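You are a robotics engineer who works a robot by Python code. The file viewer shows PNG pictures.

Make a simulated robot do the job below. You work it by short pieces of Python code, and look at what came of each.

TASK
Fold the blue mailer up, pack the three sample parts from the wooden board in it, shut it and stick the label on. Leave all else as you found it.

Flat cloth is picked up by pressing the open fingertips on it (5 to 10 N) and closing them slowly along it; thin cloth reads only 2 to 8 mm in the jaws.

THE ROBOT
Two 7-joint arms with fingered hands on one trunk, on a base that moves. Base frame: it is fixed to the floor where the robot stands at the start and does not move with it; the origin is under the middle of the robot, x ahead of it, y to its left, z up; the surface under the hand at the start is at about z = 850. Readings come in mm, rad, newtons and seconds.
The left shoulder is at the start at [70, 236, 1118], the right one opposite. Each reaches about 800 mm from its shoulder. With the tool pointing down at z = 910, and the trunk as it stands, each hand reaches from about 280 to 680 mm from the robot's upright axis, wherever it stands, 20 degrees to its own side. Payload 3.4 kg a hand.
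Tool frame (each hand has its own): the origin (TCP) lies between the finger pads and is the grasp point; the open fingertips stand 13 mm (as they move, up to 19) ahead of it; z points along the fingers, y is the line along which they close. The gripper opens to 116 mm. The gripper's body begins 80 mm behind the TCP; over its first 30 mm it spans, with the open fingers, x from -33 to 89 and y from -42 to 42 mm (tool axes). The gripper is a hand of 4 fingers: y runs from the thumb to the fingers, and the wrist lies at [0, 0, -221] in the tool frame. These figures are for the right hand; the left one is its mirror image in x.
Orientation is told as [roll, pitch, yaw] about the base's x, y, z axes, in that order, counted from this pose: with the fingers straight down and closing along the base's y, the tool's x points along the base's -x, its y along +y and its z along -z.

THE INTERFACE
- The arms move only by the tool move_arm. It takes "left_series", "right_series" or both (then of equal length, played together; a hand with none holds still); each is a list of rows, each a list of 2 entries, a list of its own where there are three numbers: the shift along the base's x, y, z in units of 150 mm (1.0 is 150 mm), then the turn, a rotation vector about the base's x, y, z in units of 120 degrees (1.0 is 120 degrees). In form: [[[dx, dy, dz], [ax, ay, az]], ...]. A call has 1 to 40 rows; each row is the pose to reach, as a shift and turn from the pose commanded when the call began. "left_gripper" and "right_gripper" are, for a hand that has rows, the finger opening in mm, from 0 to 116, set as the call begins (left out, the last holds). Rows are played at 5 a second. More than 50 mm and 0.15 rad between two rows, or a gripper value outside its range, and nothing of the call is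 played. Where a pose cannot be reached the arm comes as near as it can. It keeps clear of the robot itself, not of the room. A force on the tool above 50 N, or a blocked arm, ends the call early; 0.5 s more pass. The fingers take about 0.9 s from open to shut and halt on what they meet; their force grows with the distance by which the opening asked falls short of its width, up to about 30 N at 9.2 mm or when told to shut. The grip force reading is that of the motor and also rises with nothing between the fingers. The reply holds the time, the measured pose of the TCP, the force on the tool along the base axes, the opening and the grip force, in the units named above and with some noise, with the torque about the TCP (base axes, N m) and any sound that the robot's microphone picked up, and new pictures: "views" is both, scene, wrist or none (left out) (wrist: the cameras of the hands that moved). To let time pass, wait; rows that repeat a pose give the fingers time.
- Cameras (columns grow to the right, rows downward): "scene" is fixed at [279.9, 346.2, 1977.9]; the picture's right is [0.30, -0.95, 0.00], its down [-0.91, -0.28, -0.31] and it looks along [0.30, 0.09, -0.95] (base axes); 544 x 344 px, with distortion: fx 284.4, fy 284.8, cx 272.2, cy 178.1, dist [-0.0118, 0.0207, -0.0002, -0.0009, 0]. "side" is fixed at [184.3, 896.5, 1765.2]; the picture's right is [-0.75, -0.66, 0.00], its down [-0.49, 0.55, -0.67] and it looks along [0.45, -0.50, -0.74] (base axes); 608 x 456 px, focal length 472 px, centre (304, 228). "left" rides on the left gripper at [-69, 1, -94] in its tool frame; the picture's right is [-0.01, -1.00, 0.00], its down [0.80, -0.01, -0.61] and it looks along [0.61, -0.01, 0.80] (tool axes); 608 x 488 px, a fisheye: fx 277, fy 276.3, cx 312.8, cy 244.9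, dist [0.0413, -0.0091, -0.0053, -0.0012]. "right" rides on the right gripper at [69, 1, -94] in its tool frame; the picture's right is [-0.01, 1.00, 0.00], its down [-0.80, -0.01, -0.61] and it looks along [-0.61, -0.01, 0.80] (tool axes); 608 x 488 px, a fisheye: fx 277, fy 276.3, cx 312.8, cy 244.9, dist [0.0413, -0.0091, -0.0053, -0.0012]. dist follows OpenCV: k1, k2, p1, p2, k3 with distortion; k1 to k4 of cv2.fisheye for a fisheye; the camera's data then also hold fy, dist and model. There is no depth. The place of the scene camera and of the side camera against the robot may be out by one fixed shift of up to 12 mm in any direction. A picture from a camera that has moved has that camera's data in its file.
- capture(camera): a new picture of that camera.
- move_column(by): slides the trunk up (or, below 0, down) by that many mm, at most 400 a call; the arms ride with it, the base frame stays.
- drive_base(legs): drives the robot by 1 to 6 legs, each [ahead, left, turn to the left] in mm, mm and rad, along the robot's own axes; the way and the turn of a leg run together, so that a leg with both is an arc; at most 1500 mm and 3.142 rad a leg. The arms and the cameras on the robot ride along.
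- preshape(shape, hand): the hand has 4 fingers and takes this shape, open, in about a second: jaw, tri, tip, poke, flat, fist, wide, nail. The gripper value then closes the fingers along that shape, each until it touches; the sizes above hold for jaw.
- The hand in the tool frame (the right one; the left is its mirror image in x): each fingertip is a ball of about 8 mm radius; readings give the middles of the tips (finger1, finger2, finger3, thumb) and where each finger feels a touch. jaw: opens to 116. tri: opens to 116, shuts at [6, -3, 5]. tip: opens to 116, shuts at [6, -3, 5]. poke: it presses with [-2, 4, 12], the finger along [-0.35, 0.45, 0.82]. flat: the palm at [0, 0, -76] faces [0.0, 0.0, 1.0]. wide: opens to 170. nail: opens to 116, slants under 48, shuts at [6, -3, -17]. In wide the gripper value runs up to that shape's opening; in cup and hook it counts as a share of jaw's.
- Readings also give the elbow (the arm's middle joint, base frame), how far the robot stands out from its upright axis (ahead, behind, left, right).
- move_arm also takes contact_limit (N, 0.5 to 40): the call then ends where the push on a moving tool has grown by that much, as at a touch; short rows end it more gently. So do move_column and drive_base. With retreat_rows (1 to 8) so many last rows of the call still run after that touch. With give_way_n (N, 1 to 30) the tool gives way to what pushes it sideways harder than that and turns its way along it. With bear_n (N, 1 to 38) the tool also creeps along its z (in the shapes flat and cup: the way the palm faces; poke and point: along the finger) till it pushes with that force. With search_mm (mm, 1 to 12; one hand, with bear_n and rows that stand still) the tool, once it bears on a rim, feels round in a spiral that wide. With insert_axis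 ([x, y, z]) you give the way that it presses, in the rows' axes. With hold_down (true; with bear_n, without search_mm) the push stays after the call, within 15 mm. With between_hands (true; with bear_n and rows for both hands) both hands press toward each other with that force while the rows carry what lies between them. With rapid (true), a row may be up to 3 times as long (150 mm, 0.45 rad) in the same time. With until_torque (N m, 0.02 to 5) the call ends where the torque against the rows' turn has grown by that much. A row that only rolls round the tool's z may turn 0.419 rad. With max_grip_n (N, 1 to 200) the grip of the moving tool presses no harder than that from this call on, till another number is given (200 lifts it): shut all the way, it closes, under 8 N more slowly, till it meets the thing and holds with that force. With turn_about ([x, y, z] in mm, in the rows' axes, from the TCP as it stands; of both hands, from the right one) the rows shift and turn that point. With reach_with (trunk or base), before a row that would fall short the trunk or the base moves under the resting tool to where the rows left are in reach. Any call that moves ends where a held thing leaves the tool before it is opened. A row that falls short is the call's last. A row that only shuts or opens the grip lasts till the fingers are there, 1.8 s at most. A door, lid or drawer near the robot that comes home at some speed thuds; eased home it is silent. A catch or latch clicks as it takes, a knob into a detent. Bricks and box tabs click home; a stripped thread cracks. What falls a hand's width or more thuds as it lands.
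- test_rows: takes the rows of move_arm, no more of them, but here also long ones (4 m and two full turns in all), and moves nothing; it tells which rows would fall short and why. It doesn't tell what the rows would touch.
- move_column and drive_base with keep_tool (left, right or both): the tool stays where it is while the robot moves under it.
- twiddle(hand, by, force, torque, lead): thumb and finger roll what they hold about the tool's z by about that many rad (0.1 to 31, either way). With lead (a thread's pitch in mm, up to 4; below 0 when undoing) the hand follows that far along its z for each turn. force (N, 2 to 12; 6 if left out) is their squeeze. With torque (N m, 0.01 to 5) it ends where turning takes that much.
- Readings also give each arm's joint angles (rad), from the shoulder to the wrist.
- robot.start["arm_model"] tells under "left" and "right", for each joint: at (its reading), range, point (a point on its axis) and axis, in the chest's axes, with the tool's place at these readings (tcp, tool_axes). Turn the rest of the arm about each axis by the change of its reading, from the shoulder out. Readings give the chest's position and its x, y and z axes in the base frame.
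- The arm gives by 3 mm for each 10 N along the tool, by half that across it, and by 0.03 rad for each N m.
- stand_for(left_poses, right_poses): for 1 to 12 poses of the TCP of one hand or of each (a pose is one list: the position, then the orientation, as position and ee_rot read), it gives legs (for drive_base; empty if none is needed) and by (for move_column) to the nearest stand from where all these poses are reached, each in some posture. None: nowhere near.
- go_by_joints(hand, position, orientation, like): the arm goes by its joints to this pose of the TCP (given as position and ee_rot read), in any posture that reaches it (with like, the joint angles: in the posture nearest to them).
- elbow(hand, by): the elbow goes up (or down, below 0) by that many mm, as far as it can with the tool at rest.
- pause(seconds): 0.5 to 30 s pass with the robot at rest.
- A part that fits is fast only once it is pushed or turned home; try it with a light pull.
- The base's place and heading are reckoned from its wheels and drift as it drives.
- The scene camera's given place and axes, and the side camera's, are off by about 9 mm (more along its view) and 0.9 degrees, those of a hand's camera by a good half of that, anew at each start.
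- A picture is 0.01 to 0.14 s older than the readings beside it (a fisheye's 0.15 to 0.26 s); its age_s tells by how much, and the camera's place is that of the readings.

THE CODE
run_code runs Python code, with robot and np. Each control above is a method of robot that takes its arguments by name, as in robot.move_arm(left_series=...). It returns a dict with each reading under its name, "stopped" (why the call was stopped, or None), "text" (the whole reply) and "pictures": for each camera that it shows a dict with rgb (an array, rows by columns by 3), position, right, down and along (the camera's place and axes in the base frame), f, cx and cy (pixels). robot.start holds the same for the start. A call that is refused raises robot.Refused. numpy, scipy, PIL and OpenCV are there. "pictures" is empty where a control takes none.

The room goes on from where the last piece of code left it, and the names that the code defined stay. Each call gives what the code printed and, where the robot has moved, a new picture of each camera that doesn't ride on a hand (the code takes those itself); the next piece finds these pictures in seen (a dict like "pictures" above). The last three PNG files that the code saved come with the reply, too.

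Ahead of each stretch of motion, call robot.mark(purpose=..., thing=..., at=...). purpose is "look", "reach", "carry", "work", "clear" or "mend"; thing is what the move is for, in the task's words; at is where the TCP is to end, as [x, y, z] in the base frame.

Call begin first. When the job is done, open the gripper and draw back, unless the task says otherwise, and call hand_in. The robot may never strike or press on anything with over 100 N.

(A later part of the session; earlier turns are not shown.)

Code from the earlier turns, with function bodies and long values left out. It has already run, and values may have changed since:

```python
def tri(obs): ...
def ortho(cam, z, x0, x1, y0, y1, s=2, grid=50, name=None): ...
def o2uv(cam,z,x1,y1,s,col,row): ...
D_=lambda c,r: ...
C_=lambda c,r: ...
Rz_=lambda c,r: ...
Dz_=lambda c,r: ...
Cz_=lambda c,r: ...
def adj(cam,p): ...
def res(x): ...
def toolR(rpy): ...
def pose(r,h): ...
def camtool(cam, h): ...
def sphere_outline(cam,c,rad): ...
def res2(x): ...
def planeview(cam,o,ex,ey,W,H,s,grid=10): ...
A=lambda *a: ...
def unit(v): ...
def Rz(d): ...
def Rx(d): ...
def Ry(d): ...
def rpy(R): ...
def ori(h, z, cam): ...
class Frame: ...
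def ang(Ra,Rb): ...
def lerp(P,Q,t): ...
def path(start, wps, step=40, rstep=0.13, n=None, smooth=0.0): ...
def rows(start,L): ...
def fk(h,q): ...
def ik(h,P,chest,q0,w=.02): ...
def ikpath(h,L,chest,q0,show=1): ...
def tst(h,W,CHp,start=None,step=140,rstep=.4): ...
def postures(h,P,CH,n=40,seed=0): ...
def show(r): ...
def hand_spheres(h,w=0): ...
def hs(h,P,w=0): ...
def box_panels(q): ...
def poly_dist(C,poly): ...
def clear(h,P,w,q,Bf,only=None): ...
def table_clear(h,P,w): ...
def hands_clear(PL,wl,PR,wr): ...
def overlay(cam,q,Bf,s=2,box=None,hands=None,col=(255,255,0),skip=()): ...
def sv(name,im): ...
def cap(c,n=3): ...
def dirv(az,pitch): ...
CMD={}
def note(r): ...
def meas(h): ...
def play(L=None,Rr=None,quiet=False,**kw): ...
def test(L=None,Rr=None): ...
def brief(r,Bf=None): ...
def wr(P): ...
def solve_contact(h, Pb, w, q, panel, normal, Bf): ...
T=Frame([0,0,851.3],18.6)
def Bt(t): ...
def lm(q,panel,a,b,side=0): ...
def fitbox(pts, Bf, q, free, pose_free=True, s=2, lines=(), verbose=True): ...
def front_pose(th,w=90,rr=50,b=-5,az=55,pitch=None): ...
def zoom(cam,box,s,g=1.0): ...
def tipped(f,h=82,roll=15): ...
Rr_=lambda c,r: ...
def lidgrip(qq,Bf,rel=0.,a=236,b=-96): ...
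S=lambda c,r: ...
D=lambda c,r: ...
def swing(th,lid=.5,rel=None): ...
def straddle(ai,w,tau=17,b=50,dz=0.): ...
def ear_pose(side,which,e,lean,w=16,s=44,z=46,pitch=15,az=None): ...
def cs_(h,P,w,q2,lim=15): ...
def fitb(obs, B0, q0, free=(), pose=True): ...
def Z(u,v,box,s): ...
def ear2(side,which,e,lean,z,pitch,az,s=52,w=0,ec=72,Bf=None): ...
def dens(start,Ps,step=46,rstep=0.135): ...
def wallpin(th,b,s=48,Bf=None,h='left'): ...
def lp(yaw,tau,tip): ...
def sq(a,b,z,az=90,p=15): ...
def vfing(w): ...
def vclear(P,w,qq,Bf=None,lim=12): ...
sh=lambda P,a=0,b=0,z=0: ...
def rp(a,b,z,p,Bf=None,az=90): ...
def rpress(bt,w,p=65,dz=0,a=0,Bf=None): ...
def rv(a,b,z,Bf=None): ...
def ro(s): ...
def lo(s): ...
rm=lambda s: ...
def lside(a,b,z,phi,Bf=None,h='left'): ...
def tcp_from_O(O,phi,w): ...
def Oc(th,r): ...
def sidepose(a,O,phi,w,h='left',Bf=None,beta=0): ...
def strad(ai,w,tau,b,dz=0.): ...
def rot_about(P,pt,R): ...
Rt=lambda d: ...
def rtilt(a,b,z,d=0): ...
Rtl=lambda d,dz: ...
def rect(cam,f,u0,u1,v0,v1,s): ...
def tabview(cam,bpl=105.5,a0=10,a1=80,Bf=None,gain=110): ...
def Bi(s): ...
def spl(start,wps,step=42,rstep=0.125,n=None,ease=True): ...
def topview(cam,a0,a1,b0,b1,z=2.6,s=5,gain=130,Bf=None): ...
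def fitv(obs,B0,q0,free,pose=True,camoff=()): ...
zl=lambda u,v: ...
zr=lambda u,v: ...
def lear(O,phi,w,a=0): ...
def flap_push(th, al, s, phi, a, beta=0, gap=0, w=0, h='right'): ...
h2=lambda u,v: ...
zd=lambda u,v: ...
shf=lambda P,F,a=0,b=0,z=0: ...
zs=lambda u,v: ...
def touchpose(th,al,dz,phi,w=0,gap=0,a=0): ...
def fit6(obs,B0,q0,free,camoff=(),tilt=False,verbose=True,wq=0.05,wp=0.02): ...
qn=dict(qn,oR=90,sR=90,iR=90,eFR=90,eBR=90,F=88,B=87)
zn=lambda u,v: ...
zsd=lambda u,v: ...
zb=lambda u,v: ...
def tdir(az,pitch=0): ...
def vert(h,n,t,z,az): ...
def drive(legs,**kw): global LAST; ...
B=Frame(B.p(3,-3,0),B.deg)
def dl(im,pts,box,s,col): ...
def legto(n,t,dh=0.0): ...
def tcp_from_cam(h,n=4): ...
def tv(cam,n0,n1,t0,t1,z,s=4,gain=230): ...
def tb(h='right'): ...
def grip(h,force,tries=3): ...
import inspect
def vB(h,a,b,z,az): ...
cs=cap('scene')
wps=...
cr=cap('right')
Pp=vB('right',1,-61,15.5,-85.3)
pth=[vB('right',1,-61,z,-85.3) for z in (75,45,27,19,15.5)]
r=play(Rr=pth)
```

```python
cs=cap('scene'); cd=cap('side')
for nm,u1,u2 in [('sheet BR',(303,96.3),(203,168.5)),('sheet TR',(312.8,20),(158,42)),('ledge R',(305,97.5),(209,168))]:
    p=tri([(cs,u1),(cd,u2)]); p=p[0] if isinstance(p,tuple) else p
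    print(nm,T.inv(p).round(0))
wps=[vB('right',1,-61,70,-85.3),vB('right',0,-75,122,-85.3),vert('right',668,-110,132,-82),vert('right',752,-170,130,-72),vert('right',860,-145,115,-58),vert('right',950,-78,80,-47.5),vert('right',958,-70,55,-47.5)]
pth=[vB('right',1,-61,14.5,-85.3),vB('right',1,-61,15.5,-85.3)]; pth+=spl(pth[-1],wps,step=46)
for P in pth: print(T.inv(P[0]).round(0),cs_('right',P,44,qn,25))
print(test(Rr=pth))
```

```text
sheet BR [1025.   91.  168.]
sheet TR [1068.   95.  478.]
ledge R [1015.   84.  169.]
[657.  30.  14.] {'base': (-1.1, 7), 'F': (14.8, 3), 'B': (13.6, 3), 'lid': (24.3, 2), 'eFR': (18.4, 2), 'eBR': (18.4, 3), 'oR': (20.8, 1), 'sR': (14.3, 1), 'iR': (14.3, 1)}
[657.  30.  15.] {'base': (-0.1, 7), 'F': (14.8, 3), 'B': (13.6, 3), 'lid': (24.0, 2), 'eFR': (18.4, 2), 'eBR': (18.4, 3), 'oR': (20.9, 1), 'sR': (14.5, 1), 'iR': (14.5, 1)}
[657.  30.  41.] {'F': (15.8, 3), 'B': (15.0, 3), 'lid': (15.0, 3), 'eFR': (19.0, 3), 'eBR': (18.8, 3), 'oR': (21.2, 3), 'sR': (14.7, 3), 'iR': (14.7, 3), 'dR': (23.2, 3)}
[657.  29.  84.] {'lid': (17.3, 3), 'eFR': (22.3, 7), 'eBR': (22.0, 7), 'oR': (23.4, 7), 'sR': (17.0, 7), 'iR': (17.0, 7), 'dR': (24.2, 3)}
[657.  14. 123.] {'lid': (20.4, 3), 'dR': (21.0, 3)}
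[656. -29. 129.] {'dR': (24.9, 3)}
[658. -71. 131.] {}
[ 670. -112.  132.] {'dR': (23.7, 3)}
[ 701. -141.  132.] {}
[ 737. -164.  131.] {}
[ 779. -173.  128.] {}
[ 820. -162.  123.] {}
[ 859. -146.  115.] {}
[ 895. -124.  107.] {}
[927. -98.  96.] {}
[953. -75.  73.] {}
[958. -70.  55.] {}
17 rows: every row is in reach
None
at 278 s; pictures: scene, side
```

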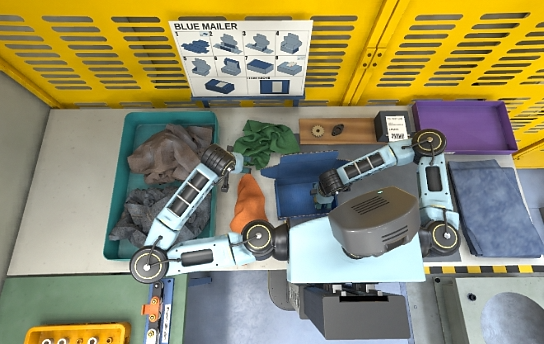

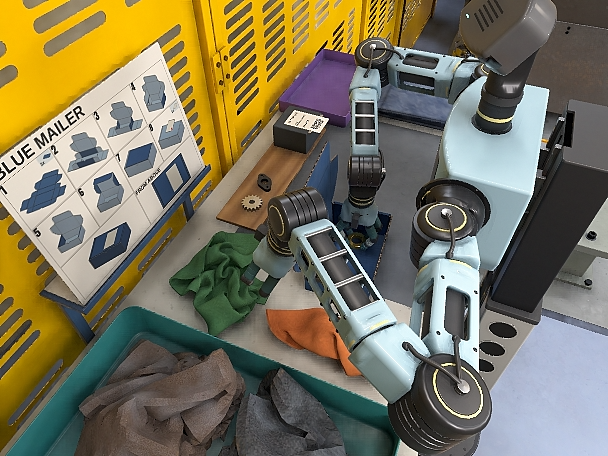

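```python
robot.mark(purpose="clear",thing="brass ring",at=[float(x) for x in vB('right',1,-61,70,-85.3)[0]])
r=play(Rr=[vB('right',1,-61,14.3,-85.3)],right_gripper=44)
robot.mark(purpose="reach",thing="black flange",at=[float(x) for x in T.p(958,-70,22)])
wps=[vB('right',1,-61,70,-85.3),vB('right',0,-75,122,-85.3),vert('right',668,-112,132,-82),vert('right',752,-170,130,-72),vert('right',860,-145,115,-58),vert('right',950,-78,78,-47.5),vert('right',958,-70,50,-47.5)]
print(r['right_width'],r.get('right_touch'))
if r['right_width']>40:
    r=play(Rr=spl(CMD['right'],wps,step=46))
    tb('right')
    cr=cap('right'); sv('a.png',zoom(cr,(150,60,470,360),3)); sv('b.png',tv(cr,900,1020,-130,-10,18,s=7))
```

```text
t 278.5 stopped: None ['right_touch: [-, [-16.8, 33.2, 12.0], -, -]', "right joints allow a turn about the tool's z of: [1.222, -4.887]", 'stops so far: 1, the hardest at 54 N']
  left box pos [101.5 243.7 212.6] err [-0.6  1.  -0.3] 0.005 F [-0.2 -0.   0.3] T [-0.01 -0.04  0.  ] w 49.0 g 0.0
  right box pos [ -0.8 -60.8  15.5] err [-1.8  0.2  1.2] 0.007 F [ 1.  -1.1  1.2] T [0.01 0.04 0.03] w 45.8 g 0.1
45.8 [None, [-16.8, 33.2, 12.0], None, None]
t 282.1 stopped: None ["right joints allow a turn about the tool's z of: [2.967, -2.967]", 'stops so far: 1, the hardest at 54 N']
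  left box pos [101.3 243.3 212.9] err [-0.7  0.7 -0. ] 0.005 F [-0.4  0.5 -0.5] T [-0.02  0.03 -0.04] w 49.0 g 0.1
  right box pos [ 291.5 -182.3   51.4] err [-1.3  3.3  1.4] 0.011 F [ 0.4 -0.7  0.3] T [ 0.02  0.01 -0.02] w 44.7 g 0.0
right T [956.4 -66.9  51.4] elbow [ 728. -259.  327.] tips [[18.7, 30.3, 4.0], [-19.0, 29.9, 3.9], [-19.4, -29.7, 3.9], [19.1, -29.8, 4.3]]
at 282 s; pictures: scene, side, a.png, b.png
```

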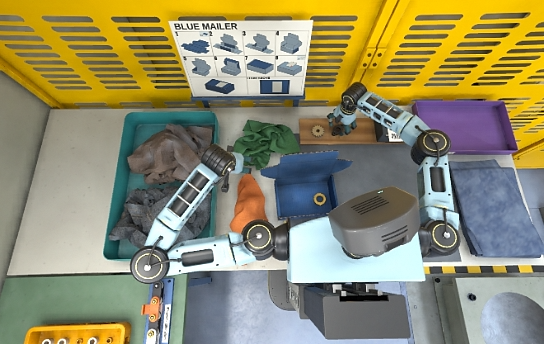

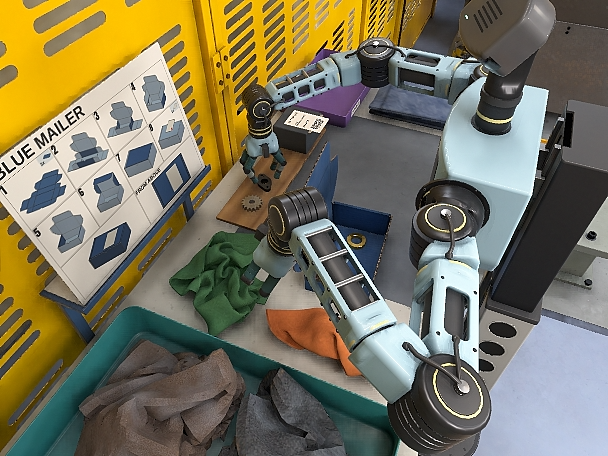

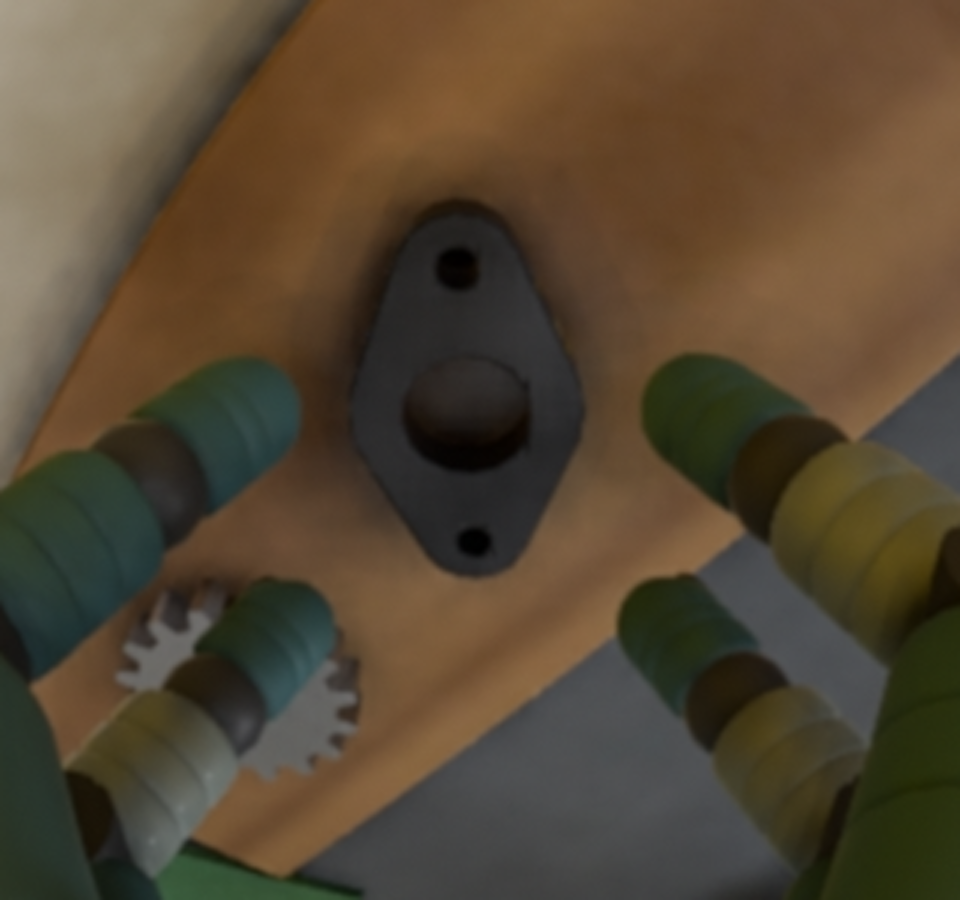

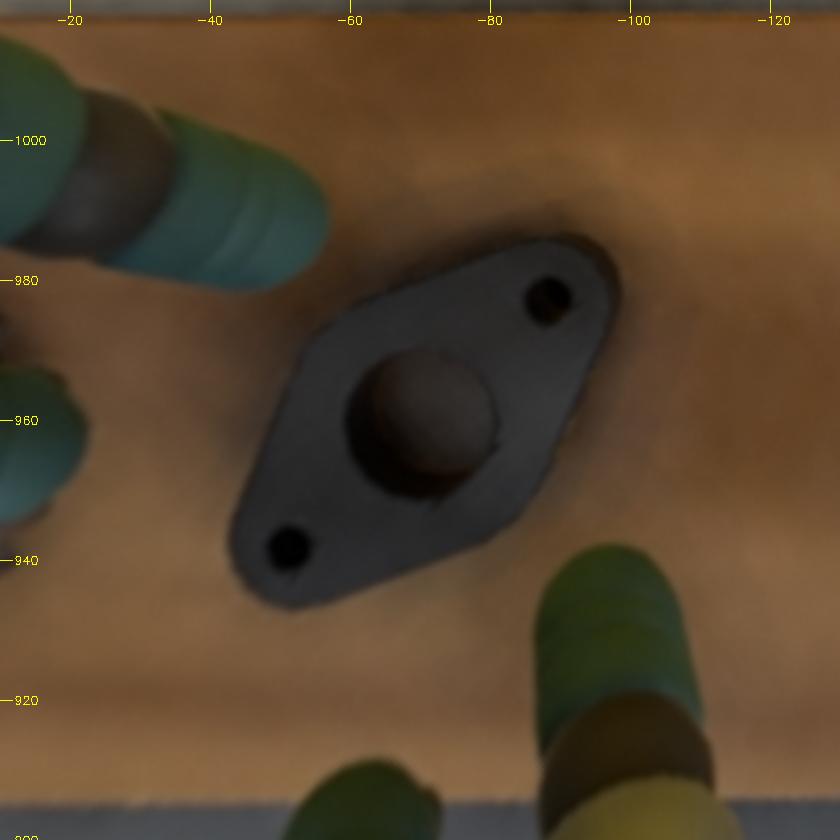

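```python
Pg=vert('right',960.5,-72,20.6,-46.3)
robot.mark(purpose="reach",thing="black flange",at=[float(x) for x in Pg[0]])
r=play(Rr=[vert('right',960,-71.5,34,-46.5),vert('right',960.5,-72,24,-46.3),Pg],right_gripper=40)
tb('right'); print(r['right_contact_force'], r.get('right_touch'))
if r['right_contact_force'][2]<8:
    r=play(Rr=[CMD['right']]*2,right_gripper=0,max_grip_n=9)
    tb('right'); print(r['right_contact_force'], r.get('right_touch'))
cr=cap('right'); sv('a.png',zoom(cr,(150,100,470,400),3))
```

```text
t 283.4 stopped: None ['right_touch: [-, -, -, [20.9, -29.8, 14.9]]', "right joints allow a turn about the tool's z of: [2.967, -2.967]", 'stops so far: 1, the hardest at 54 N']
  left box pos [101.4 243.6 212.7] err [-0.6  0.9 -0.2] 0.004 F [0.4 0.4 0.6] T [ 0.02 -0.03  0.02] w 49.0 g 0.1
  right box pos [ 294.3 -186.2   22.6] err [-0.9  1.5  2. ] 0.013 F [ 0.2 -1.2  1.2] T [-0.02 -0.06 -0.02] w 39.3 g 0.2
right T [959.5 -70.5  22.6] elbow [ 725. -257.  313.] tips [[19.2, 28.5, 4.6], [-18.0, 28.1, 5.5], [-18.9, -28.1, 4.8], [18.0, -27.8, 5.1]]
[0.6, -1.0, 1.2] [None, None, None, [20.9, -29.8, 14.9]]
t 284.8 stopped: None ['left_mean force: [-0.29, 0.02, 0.02]', 'right_mean force: [0.5, 0.49, 1.64]', 'right_touch: [[16.8, 15.3, 5.0], [-16.3, 14.2, 3.9], [-16.2, -14.3, 4.2], [16.7, -15.0, 5.1]]', "right joints allow a turn about the tool's z of: [2.967, -2.967]", 'stops so far: 1, the hardest at 54 N']
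  left box pos [101.5 243.6 212.7] err [-0.5  0.9 -0.2] 0.004 F [ 0.2 -0.4  0.1] T [-0.02  0.01 -0.01] w 49.0 g 0.0
  right box pos [ 293.9 -185.9   22.1] err [-1.3  1.8  1.5] 0.005 F [0.9 0.8 0.6] T [-0.06 -0.01 -0.03] w 25.1 g 9.2
right T [959.1 -70.3  22.1] elbow [ 725. -256.  311.] tips [[18.9, 19.7, 4.1], [-18.9, 20.1, 3.6], [-18.2, -20.1, 4.3], [17.8, -19.8, 3.8]]
[0.5, 1.1, 0.6] [[16.8, 15.3, 5.0], [-16.3, 14.2, 3.9], [-16.2, -14.3, 4.2], [16.7, -15.0, 5.1]]
at 285 s; pictures: scene, side, a.png
```

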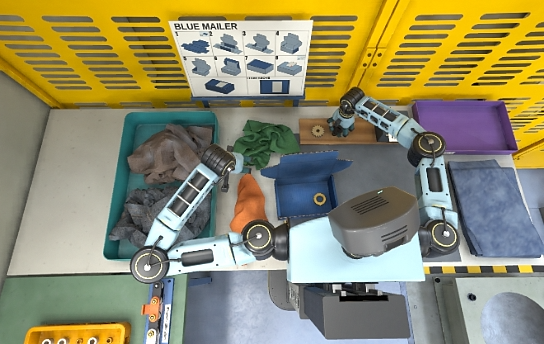

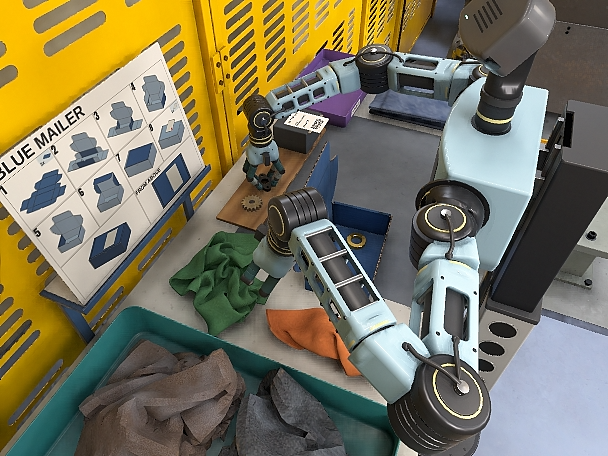

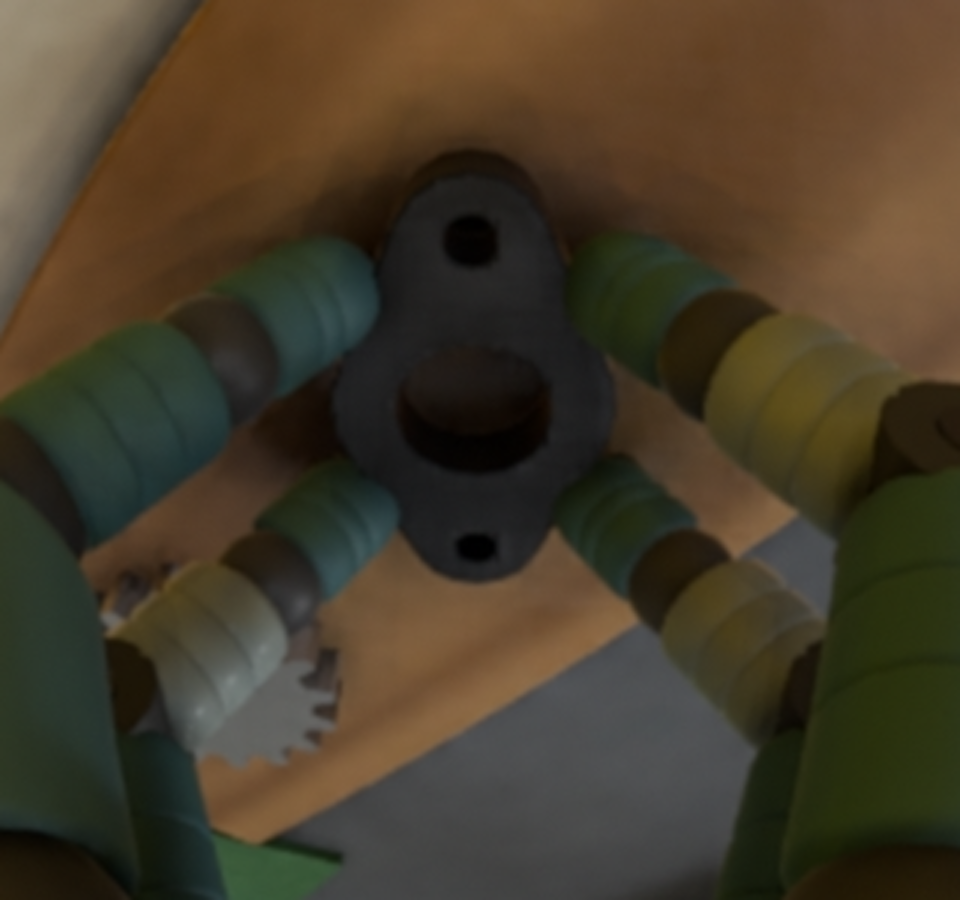

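```python
for az,a,b in [(-140,-6,6),(-135,-4,6),(-45,-12,6),(-35,-15,6)]:
    out={}
    for z in (15,40,70,100):
        for k,v in cs_('right',vB('right',a,b,z,az),33,qn,20).items():
            if k!='base': out[k]=min(out.get(k,(99,0)),v)
    print(az,a,b,out)
def carry_path(az,a,b):
    wps=[vert('right',957,-73,48,-48),vert('right',915,-112,100,-60),vert('right',850,-155,122,-75),vert('right',750,-172,132,-95),vert('right',662,-110,132,-115),vB('right',a-3,-50,128,az+6),vB('right',a,b-4,108,az),vB('right',a,b,60,az),vB('right',a,b,19,az)]
    p0=vert('right',960.5,-72,29,-46.3)
    return [p0]+spl(p0,wps,step=42)+[vB('right',a,b,14.5,az)]
pth=carry_path(-140,-5,6)
for P in pth: print(T.inv(P[0]).round(0),cs_('right',P,28,qn,18))
print(test(Rr=pth))
```

```text
-140 -6 6 {'F': (15.0, 3)}
-135 -4 6 {'F': (15.0, 3)}
-45 -12 6 {'F': (3.9, 3)}
-35 -15 6 {'F': (4.2, 3), 'lid': (18.1, 13)}
[960. -72.  29.] {}
[956. -74.  52.] {}
[937. -92.  82.] {}
[ 912. -115.  102.] {}
[ 883. -137.  114.] {}
[ 852. -154.  122.] {}
[ 819. -166.  127.] {}
[ 784. -175.  130.] {}
[ 750. -172.  132.] {}
[ 718. -156.  132.] {}
[ 686. -134.  132.] {}
[ 661. -108.  132.] {}
[650. -71. 132.] {}
[647. -31. 131.] {}
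[648.   9. 130.] {}
[647.  49. 127.] {}
[646.  87. 114.] {}
[645.  96.  77.] {}
[645.  96.  37.] {'F': (17.9, 3)}
[645.  96.  19.] {'base': (3.4, 7), 'F': (17.2, 3)}
[645.  96.  14.] {'base': (-1.1, 7), 'F': (17.1, 3)}
21 rows: right hand would fall short: row 12 (row 12: joint 4 at its end (1 is at the shoulder); short by 12.0 mm and 0.035 rad; another posture of the arm reaches the last pose; with reach_with the robot looks for a place from which the rows are in reach)
None
at 285 s; pictures: scene, side
```

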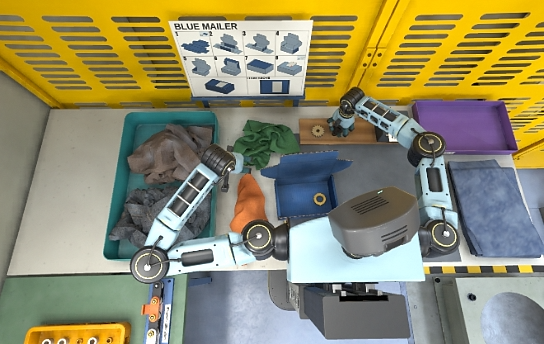

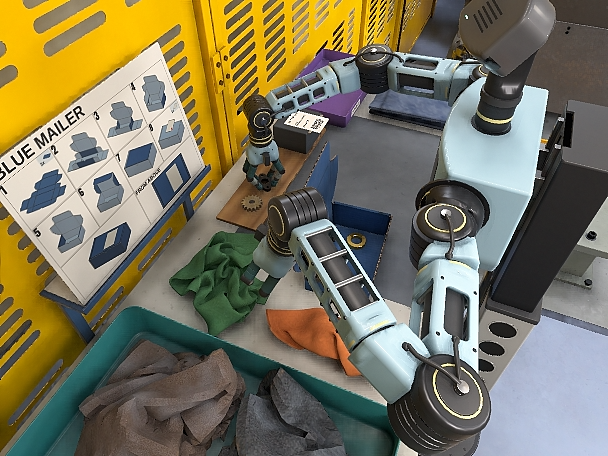

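```python
def carry_path(az,a,b):
    wps=[vert('right',957,-73,48,-48),vert('right',915,-112,100,-58),vert('right',850,-152,118,-70),vert('right',755,-165,124,-86),vert('right',674,-105,124,-100),vB('right',a+2,-50,122,az+14),vB('right',a,b-4,106,az),vB('right',a,b,60,az),vB('right',a,b,19,az)]
    p0=vert('right',960.5,-72,29,-46.3)
    return [p0]+spl(p0,wps,step=42)+[vB('right',a,b,14.5,az)]
pth=carry_path(-140,-4,6)
print([ (i,cs_('right',P,28,qn,18)) for i,P in enumerate(pth) if cs_('right',P,28,qn,18)])
rt=robot.test_rows(right_series=rows('right',pth)) if 'rows' in globals() else None
test(Rr=pth)
```

```text
[(18, {'base': (3.4, 7)}), (19, {'base': (-1.1, 7)})]
Traceback (most recent call last):
  File "code204", line 7, in <module>
    rt=robot.test_rows(right_series=rows('right',pth)) if 'rows' in globals() else None
                                    ~~~~^^^^^^^^^^^^^
numpy._core._exceptions._UFuncNoLoopError: ufunc 'subtract' did not contain a loop with signature matching types (dtype('float64'), dtype('<U1')) -> None
at 285 s; pictures: none, as the robot has not moved
```

```python
import io,contextlib
def ok(**kw):
    b=io.StringIO()
    with contextlib.redirect_stdout(b): test(**kw)
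    s=b.getvalue(); print(s.strip()); return 'fall short' not in s
if ok(Rr=pth):
    robot.mark(purpose="carry",thing="black flange",at=[float(x) for x in pth[-1][0]])
    r=play(Rr=pth)
    tb('right'); print(r['right_contact_force'], r.get('right_touch'))
    cr=cap('right'); sv('a.png',zoom(cr,(0,0,608,488),2,0.7))
```

```text
20 rows: every row is in reach
t 289.3 stopped: None ['right_touch: [[16.3, 14.8, 4.1], [-16.0, 13.9, 4.1], [-16.0, -13.5, 3.6], [17.6, -13.8, 4.3]]', "right joints allow a turn about the tool's z of: [0.175, -5.76]", 'stops so far: 1, the hardest at 54 N']
  left box pos [100.5 243.8 213.5] err [-1.5  1.1  0.6] 0.004 F [-0.4 -0.6  0.2] T [ 0.   -0.02  0.01] w 49.0 g 0.0
  right box pos [-3.   7.4 17.1] err [1.  1.4 2.6] 0.007 F [-0.1  0.8 -1.1] T [ 0.03 -0.    0.01] w 25.2 g 9.1
right T [647.2  97.8  17.1] elbow [ 726. -179.  339.] tips [[18.9, 19.7, 4.1], [-18.9, 20.1, 3.6], [-19.3, -19.3, 4.2], [19.4, -19.1, 3.9]]
[-0.4, 0.7, -1.1] [[16.3, 14.8, 4.1], [-16.0, 13.9, 4.1], [-16.0, -13.5, 3.6], [17.6, -13.8, 4.3]]
at 289 s; pictures: scene, side, a.png
```

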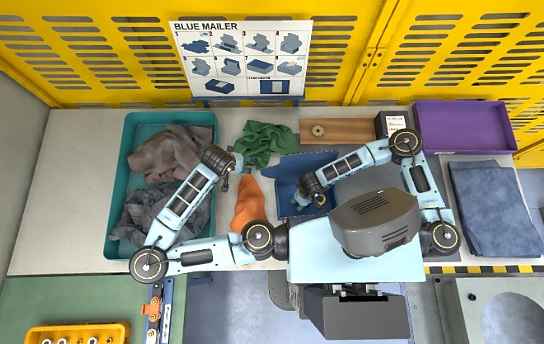

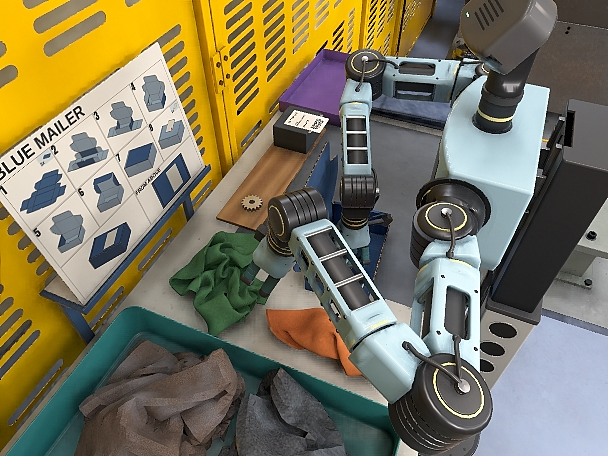

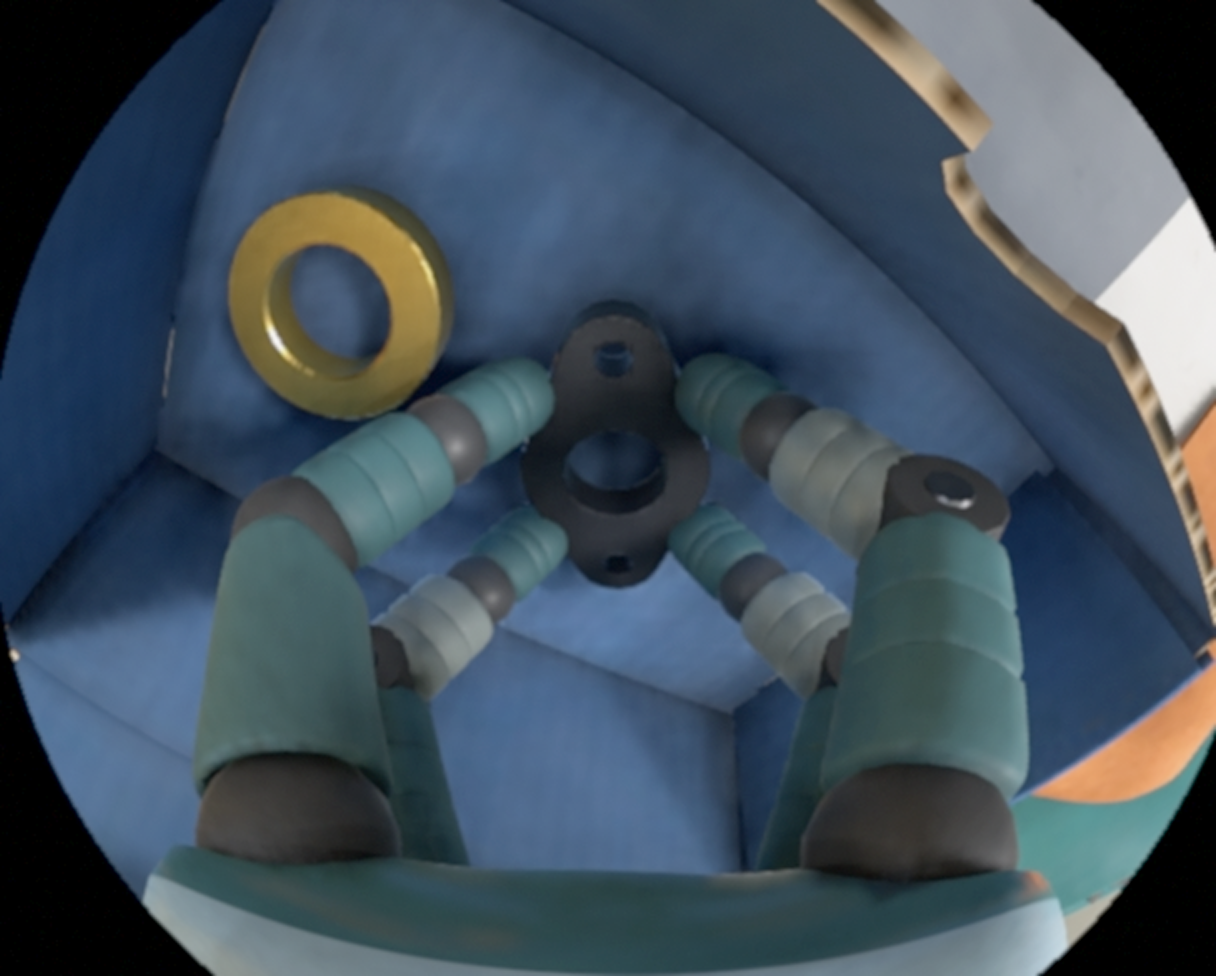

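```python
az=-140
wps=[vB('right',-4,6,60,az),vB('right',-4,0,106,az),vB('right',-2,-50,120,az+14),vert('right',675,-105,122,-102),vert('right',755,-160,120,-92),vert('right',860,-115,110,-88),vert('right',935,-10,85,-85),vert('right',951,14,55,-85)]
P0=vB('right',-4,6,13.2,az)
pth=spl(P0,wps,step=46)
print([ (i,cs_('right',P,34,qn,18)) for i,P in enumerate(pth) if cs_('right',P,34,qn,18)])
if ok(Rr=pth):
    robot.mark(purpose="clear",thing="black flange",at=[float(x) for x in wps[0][0]])
    r=play(Rr=[P0],right_gripper=35)
    print(r['right_width'],r.get('right_touch'))
    if r['right_width']>32:
        robot.mark(purpose="reach",thing="gear",at=[float(x) for x in T.p(951,16,22)])
        r=play(Rr=pth)
        tb('right')
        cr=cap('right'); sv('a.png',zoom(cr,(150,60,470,360),3)); sv('b.png',tv(cr,890,1010,-45,75,19,s=7))
```

```text
[(0, {'F': (17.7, 3)})]
17 rows: every row is in reach
t 290.0 stopped: None ['right_touch: [[19.1, 23.7, 13.5], [-17.0, 24.9, 12.4], [-15.2, -22.9, 12.2], [17.1, -25.2, 13.1]]', "right joints allow a turn about the tool's z of: [0.175, -5.76]", 'stops so far: 1, the hardest at 54 N']
  left box pos [100.4 243.5 213.6] err [-1.6  0.8  0.7] 0.004 F [ 0.7 -0.4 -1. ] T [-0.    0.02  0.  ] w 49.0 g 0.1
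  right box pos [-5.2  6.6 14.5] err [-1.2  0.6  1.3] 0.007 F [0.2 1.  3.7] T [ 0.01  0.01 -0.01] w 31.6 g 0.0
31.6 [[19.1, 23.7, 13.5], [-17.0, 24.9, 12.4], [-15.2, -22.9, 12.2], [17.1, -25.2, 13.1]]
at 290 s; pictures: scene, side
```

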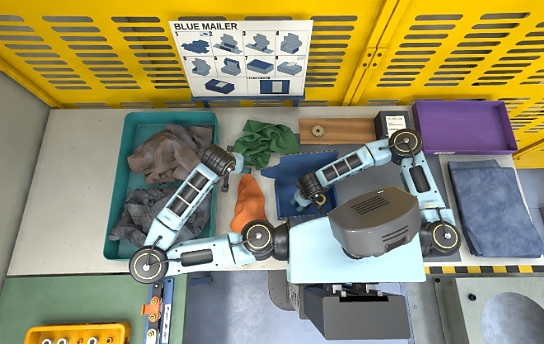

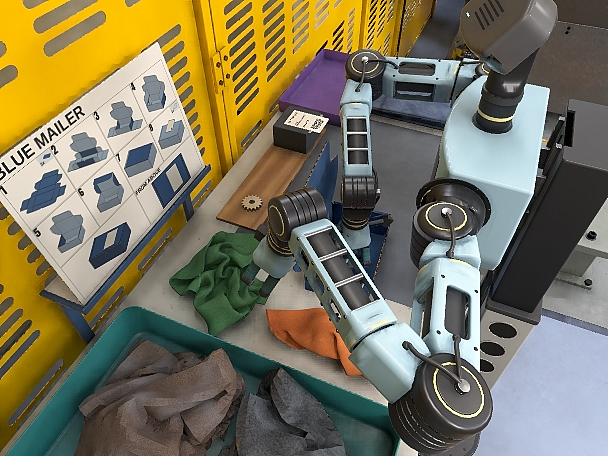

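```python
robot.mark(purpose="reach",thing="gear",at=[float(x) for x in T.p(951,16,22)])
r=play(Rr=pth)
tb('right')
cr=cap('right'); sv('a.png',zoom(cr,(150,60,470,360),3)); sv('b.png',tv(cr,890,1010,-45,75,19,s=7))
```

```text
t 294.0 stopped: None ["right joints allow a turn about the tool's z of: [2.269, -3.665]", 'stops so far: 1, the hardest at 54 N']
  left box pos [100.4 243.1 213. ] err [-1.6  0.4  0.1] 0.005 F [ 0.1 -0.4  0.5] T [-0.02 -0.01 -0.02] w 49.0 g 0.1
  right box pos [ 289.5 -103.3   55.5] err [-3.3 -2.1  0.5] 0.012 F [-0.9  0.2  0.3] T [ 0.   -0.02  0.01] w 35.8 g 0.1
right T [947.9  11.7  55.5] elbow [ 727. -198.  326.] tips [[18.9, 26.0, 4.3], [-18.8, 25.8, 3.3], [-19.8, -25.5, 3.8], [18.8, -25.3, 4.4]]
at 294 s; pictures: scene, side, a.png, b.png
```

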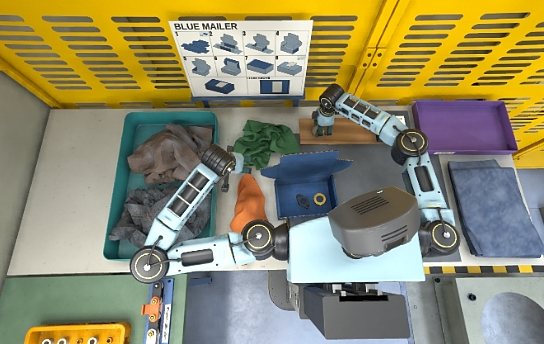

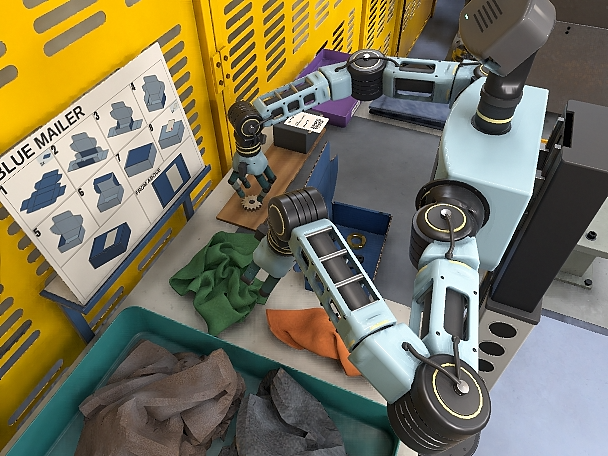

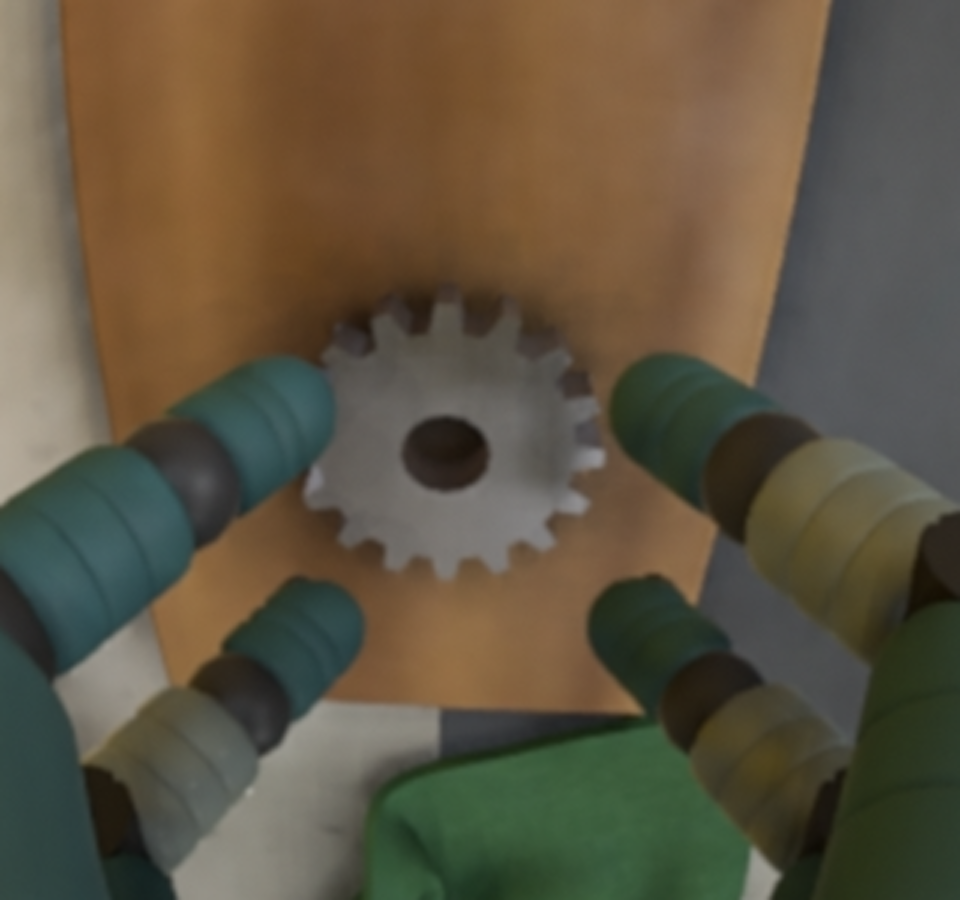

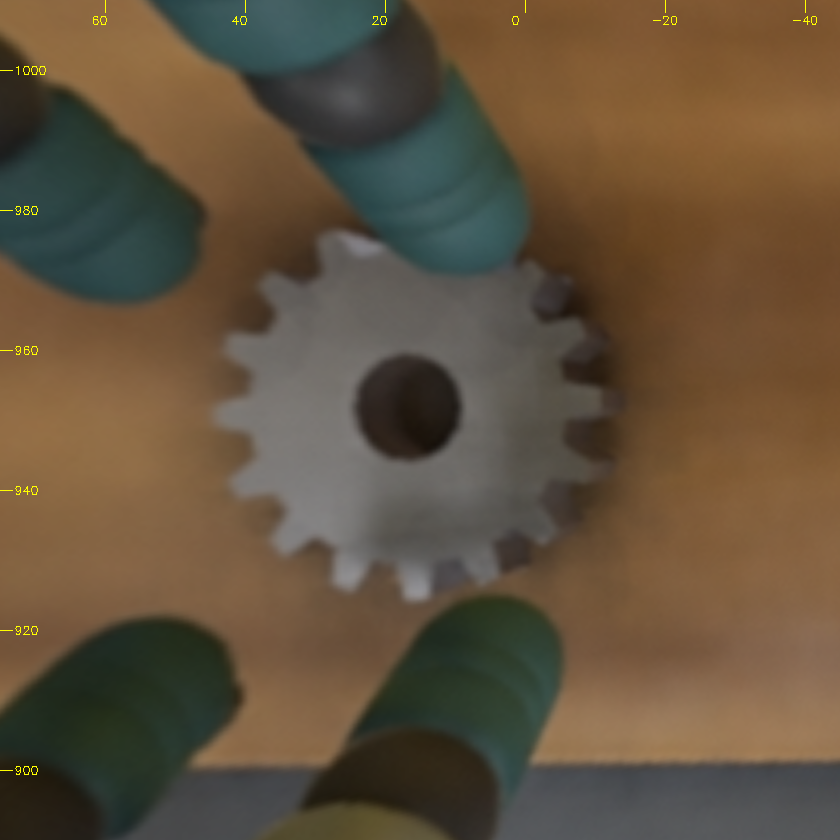

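```python
Pg=vert('right',953.5,17,21.2,-86)
robot.mark(purpose="reach",thing="gear",at=[float(x) for x in Pg[0]])
r=play(Rr=[vert('right',952.5,16,46,-85.5),vert('right',953.5,17,34,-86),vert('right',953.5,17,25,-86),Pg],right_gripper=58)
tb('right'); print(r['right_contact_force'], r.get('right_touch'))
if r['right_contact_force'][2]<8:
    r=play(Rr=[CMD['right']]*2,right_gripper=0,max_grip_n=11)
    tb('right'); print(r['right_contact_force'], r.get('right_touch'))
cr=cap('right'); sv('a.png',zoom(cr,(150,100,470,400),3))
```

```text
t 295.8 stopped: None ["right joints allow a turn about the tool's z of: [2.269, -3.665]", 'stops so far: 1, the hardest at 54 N']
  left box pos [100.6 243.4 212.8] err [-1.4  0.8 -0.1] 0.006 F [ 0.5 -0.4 -0.2] T [-0.01  0.02  0.04] w 49.0 g 0.0
  right box pos [294.4 -99.   21.4] err [-1.2 -0.5  0.2] 0.005 F [-0.3 -0.4  0. ] T [-0.02 -0.01  0.01] w 57.0 g 0.2
right T [952.4  16.4  21.4] elbow [ 726. -185.  306.] tips [[18.9, 35.9, 4.2], [-18.6, 37.1, 4.0], [-19.4, -36.4, 4.4], [18.7, -36.6, 4.4]]
[-0.1, -0.5, 0.0] None
t 297.3 stopped: None ['left_mean force: [0.06, 0.11, 0.06]', 'right_mean force: [0.15, 0.09, 0.21]', 'right_touch: [[16.2, 22.6, 4.3], [-15.2, 23.9, 4.3], [-15.9, -24.1, 5.1], [15.9, -21.5, 4.6]]', "right joints allow a turn about the tool's z of: [2.269, -3.665]", 'stops so far: 1, the hardest at 54 N']
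  left box pos [100.5 243.6 212.7] err [-1.5  0.9 -0.2] 0.006 F [-0.1 -0.2 -0.3] T [-0.02  0.01 -0.01] w 49.0 g 0.1
  right box pos [294.4 -99.   21.6] err [-1.2 -0.5  0.4] 0.005 F [ 0.4  0.2 -0.3] T [-0.02  0.02 -0.01] w 39.1 g 7.9
right T [952.4  16.4  21.6] elbow [ 726. -185.  306.] tips [[18.6, 26.1, 4.1], [-20.0, 28.1, 4.6], [-18.6, -28.8, 4.2], [19.1, -26.2, 3.6]]
[0.3, 0.3, -0.3] [[16.2, 22.6, 4.3], [-15.2, 23.9, 4.3], [-15.9, -24.1, 5.1], [15.9, -21.5, 4.6]]
at 297 s; pictures: scene, side, a.png
```

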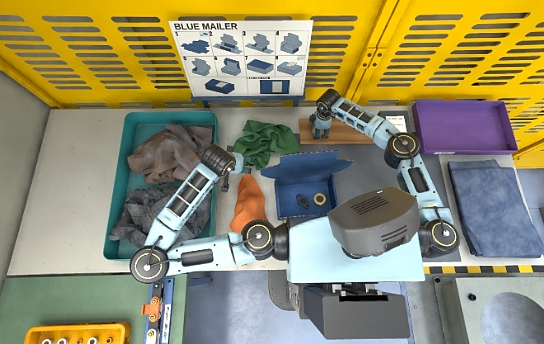

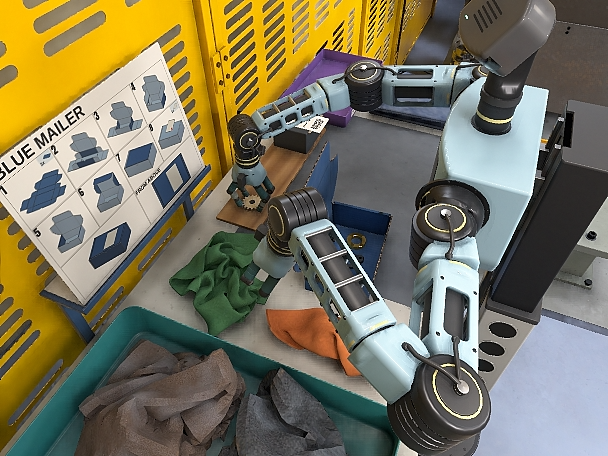

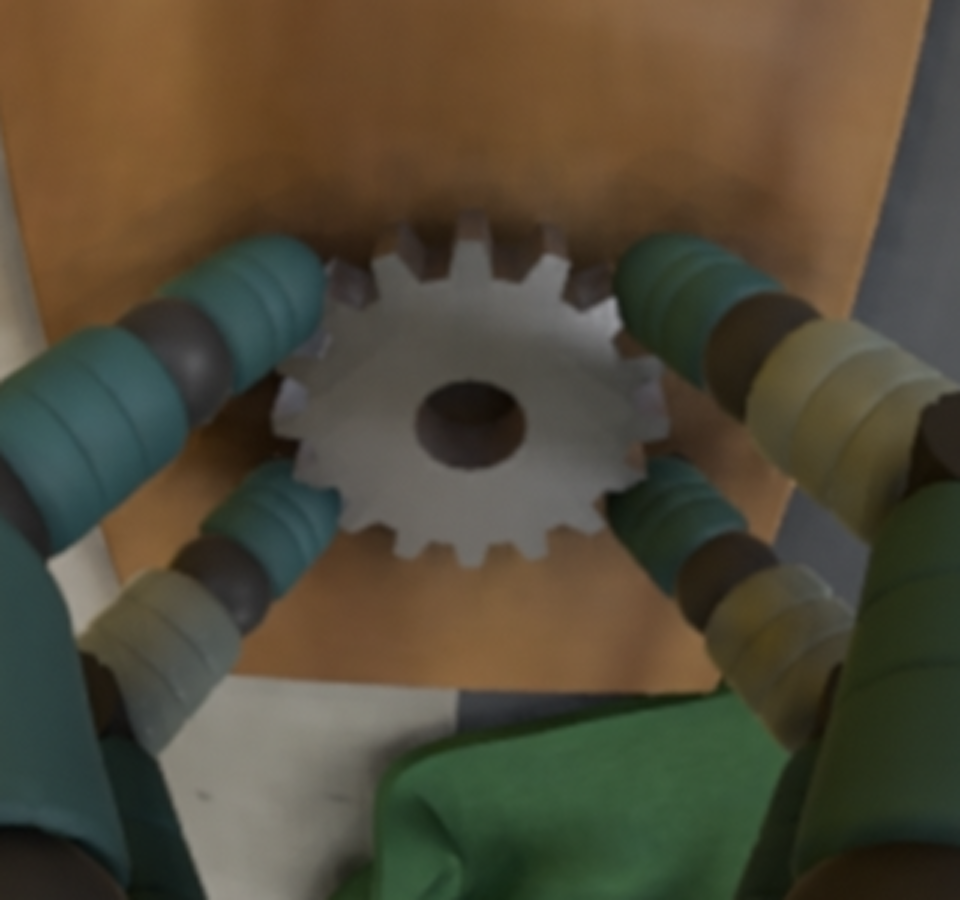

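```python
az=-85.3
wps=[vert('right',950,12,50,-86),vert('right',915,-45,100,-86),vert('right',850,-122,118,-86),vert('right',755,-163,124,-86),vert('right',674,-105,124,-86),vB('right',0,-50,122,az),vB('right',-1,48,108,az),vB('right',-1,62,60,az),vB('right',-1,62,19,az)]
p0=vert('right',953.5,17,29,-86)
pth=[p0]+spl(p0,wps,step=42)+[vB('right',-1,62,13.8,az)]
print([ (i,cs_('right',P,40,qn,18)) for i,P in enumerate(pth) if cs_('right',P,40,qn,18)])
print(cs_('right',pth[-1],52,qn,18))
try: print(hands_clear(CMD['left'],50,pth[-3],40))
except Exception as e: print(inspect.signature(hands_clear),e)
okk=ok(Rr=pth)
```

```text
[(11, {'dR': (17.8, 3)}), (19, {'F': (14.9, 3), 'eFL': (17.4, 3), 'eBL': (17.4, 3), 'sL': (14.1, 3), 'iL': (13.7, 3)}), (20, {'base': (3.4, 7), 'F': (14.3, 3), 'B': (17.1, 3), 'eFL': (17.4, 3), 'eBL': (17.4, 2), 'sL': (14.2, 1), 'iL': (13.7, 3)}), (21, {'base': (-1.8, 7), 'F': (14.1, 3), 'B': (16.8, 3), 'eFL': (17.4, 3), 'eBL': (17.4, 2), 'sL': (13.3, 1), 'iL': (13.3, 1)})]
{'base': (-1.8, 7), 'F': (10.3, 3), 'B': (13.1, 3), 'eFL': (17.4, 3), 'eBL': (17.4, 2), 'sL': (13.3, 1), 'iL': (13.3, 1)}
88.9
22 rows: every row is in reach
at 297 s; pictures: scene, side
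```

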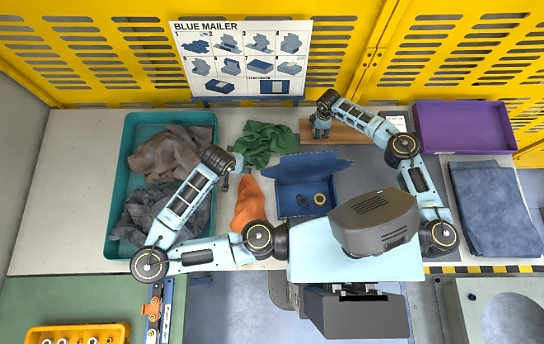

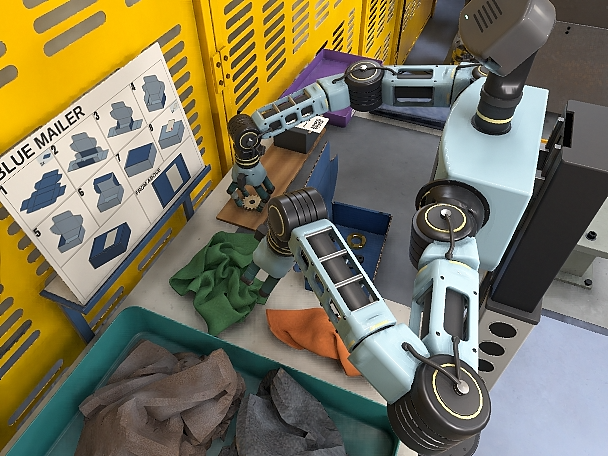

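```python
robot.mark(purpose="carry",thing="gear",at=[float(x) for x in pth[-1][0]])
r=play(Rr=pth)
tb('right'); print(r['right_contact_force'], r.get('right_touch'))
cr=cap('right'); sv('a.png',zoom(cr,(0,0,608,488),2,0.7))
```

```text
t 302.0 stopped: None ['right_touch: [[15.8, 20.7, 4.0], [-16.3, 23.7, 4.3], [-15.8, -23.9, 4.6], [15.1, -22.4, 4.5]]', "right joints allow a turn about the tool's z of: [1.396, -4.712]", 'stops so far: 1, the hardest at 54 N']
  left box pos [100.4 243.4 212.9] err [-1.7  0.8 -0. ] 0.006 F [-0.2 -0.2  0.3] T [-0.01  0.02  0.02] w 49.0 g 0.0
  right box pos [-3.9 62.4 15.3] err [-2.9  0.4  1.5] 0.008 F [0.1 0.2 0.5] T [ 0.08 -0.02 -0.01] w 39.0 g 10.5
right T [641.8 152.6  15.3] elbow [ 719. -132.  327.] tips [[18.6, 26.1, 4.1], [-20.0, 28.1, 4.6], [-18.6, -28.8, 4.2], [19.1, -26.2, 3.6]]
[0.0, 0.2, 0.5] [[15.8, 20.7, 4.0], [-16.3, 23.7, 4.3], [-15.8, -23.9, 4.6], [15.1, -22.4, 4.5]]
at 302 s; pictures: scene, side, a.png
```

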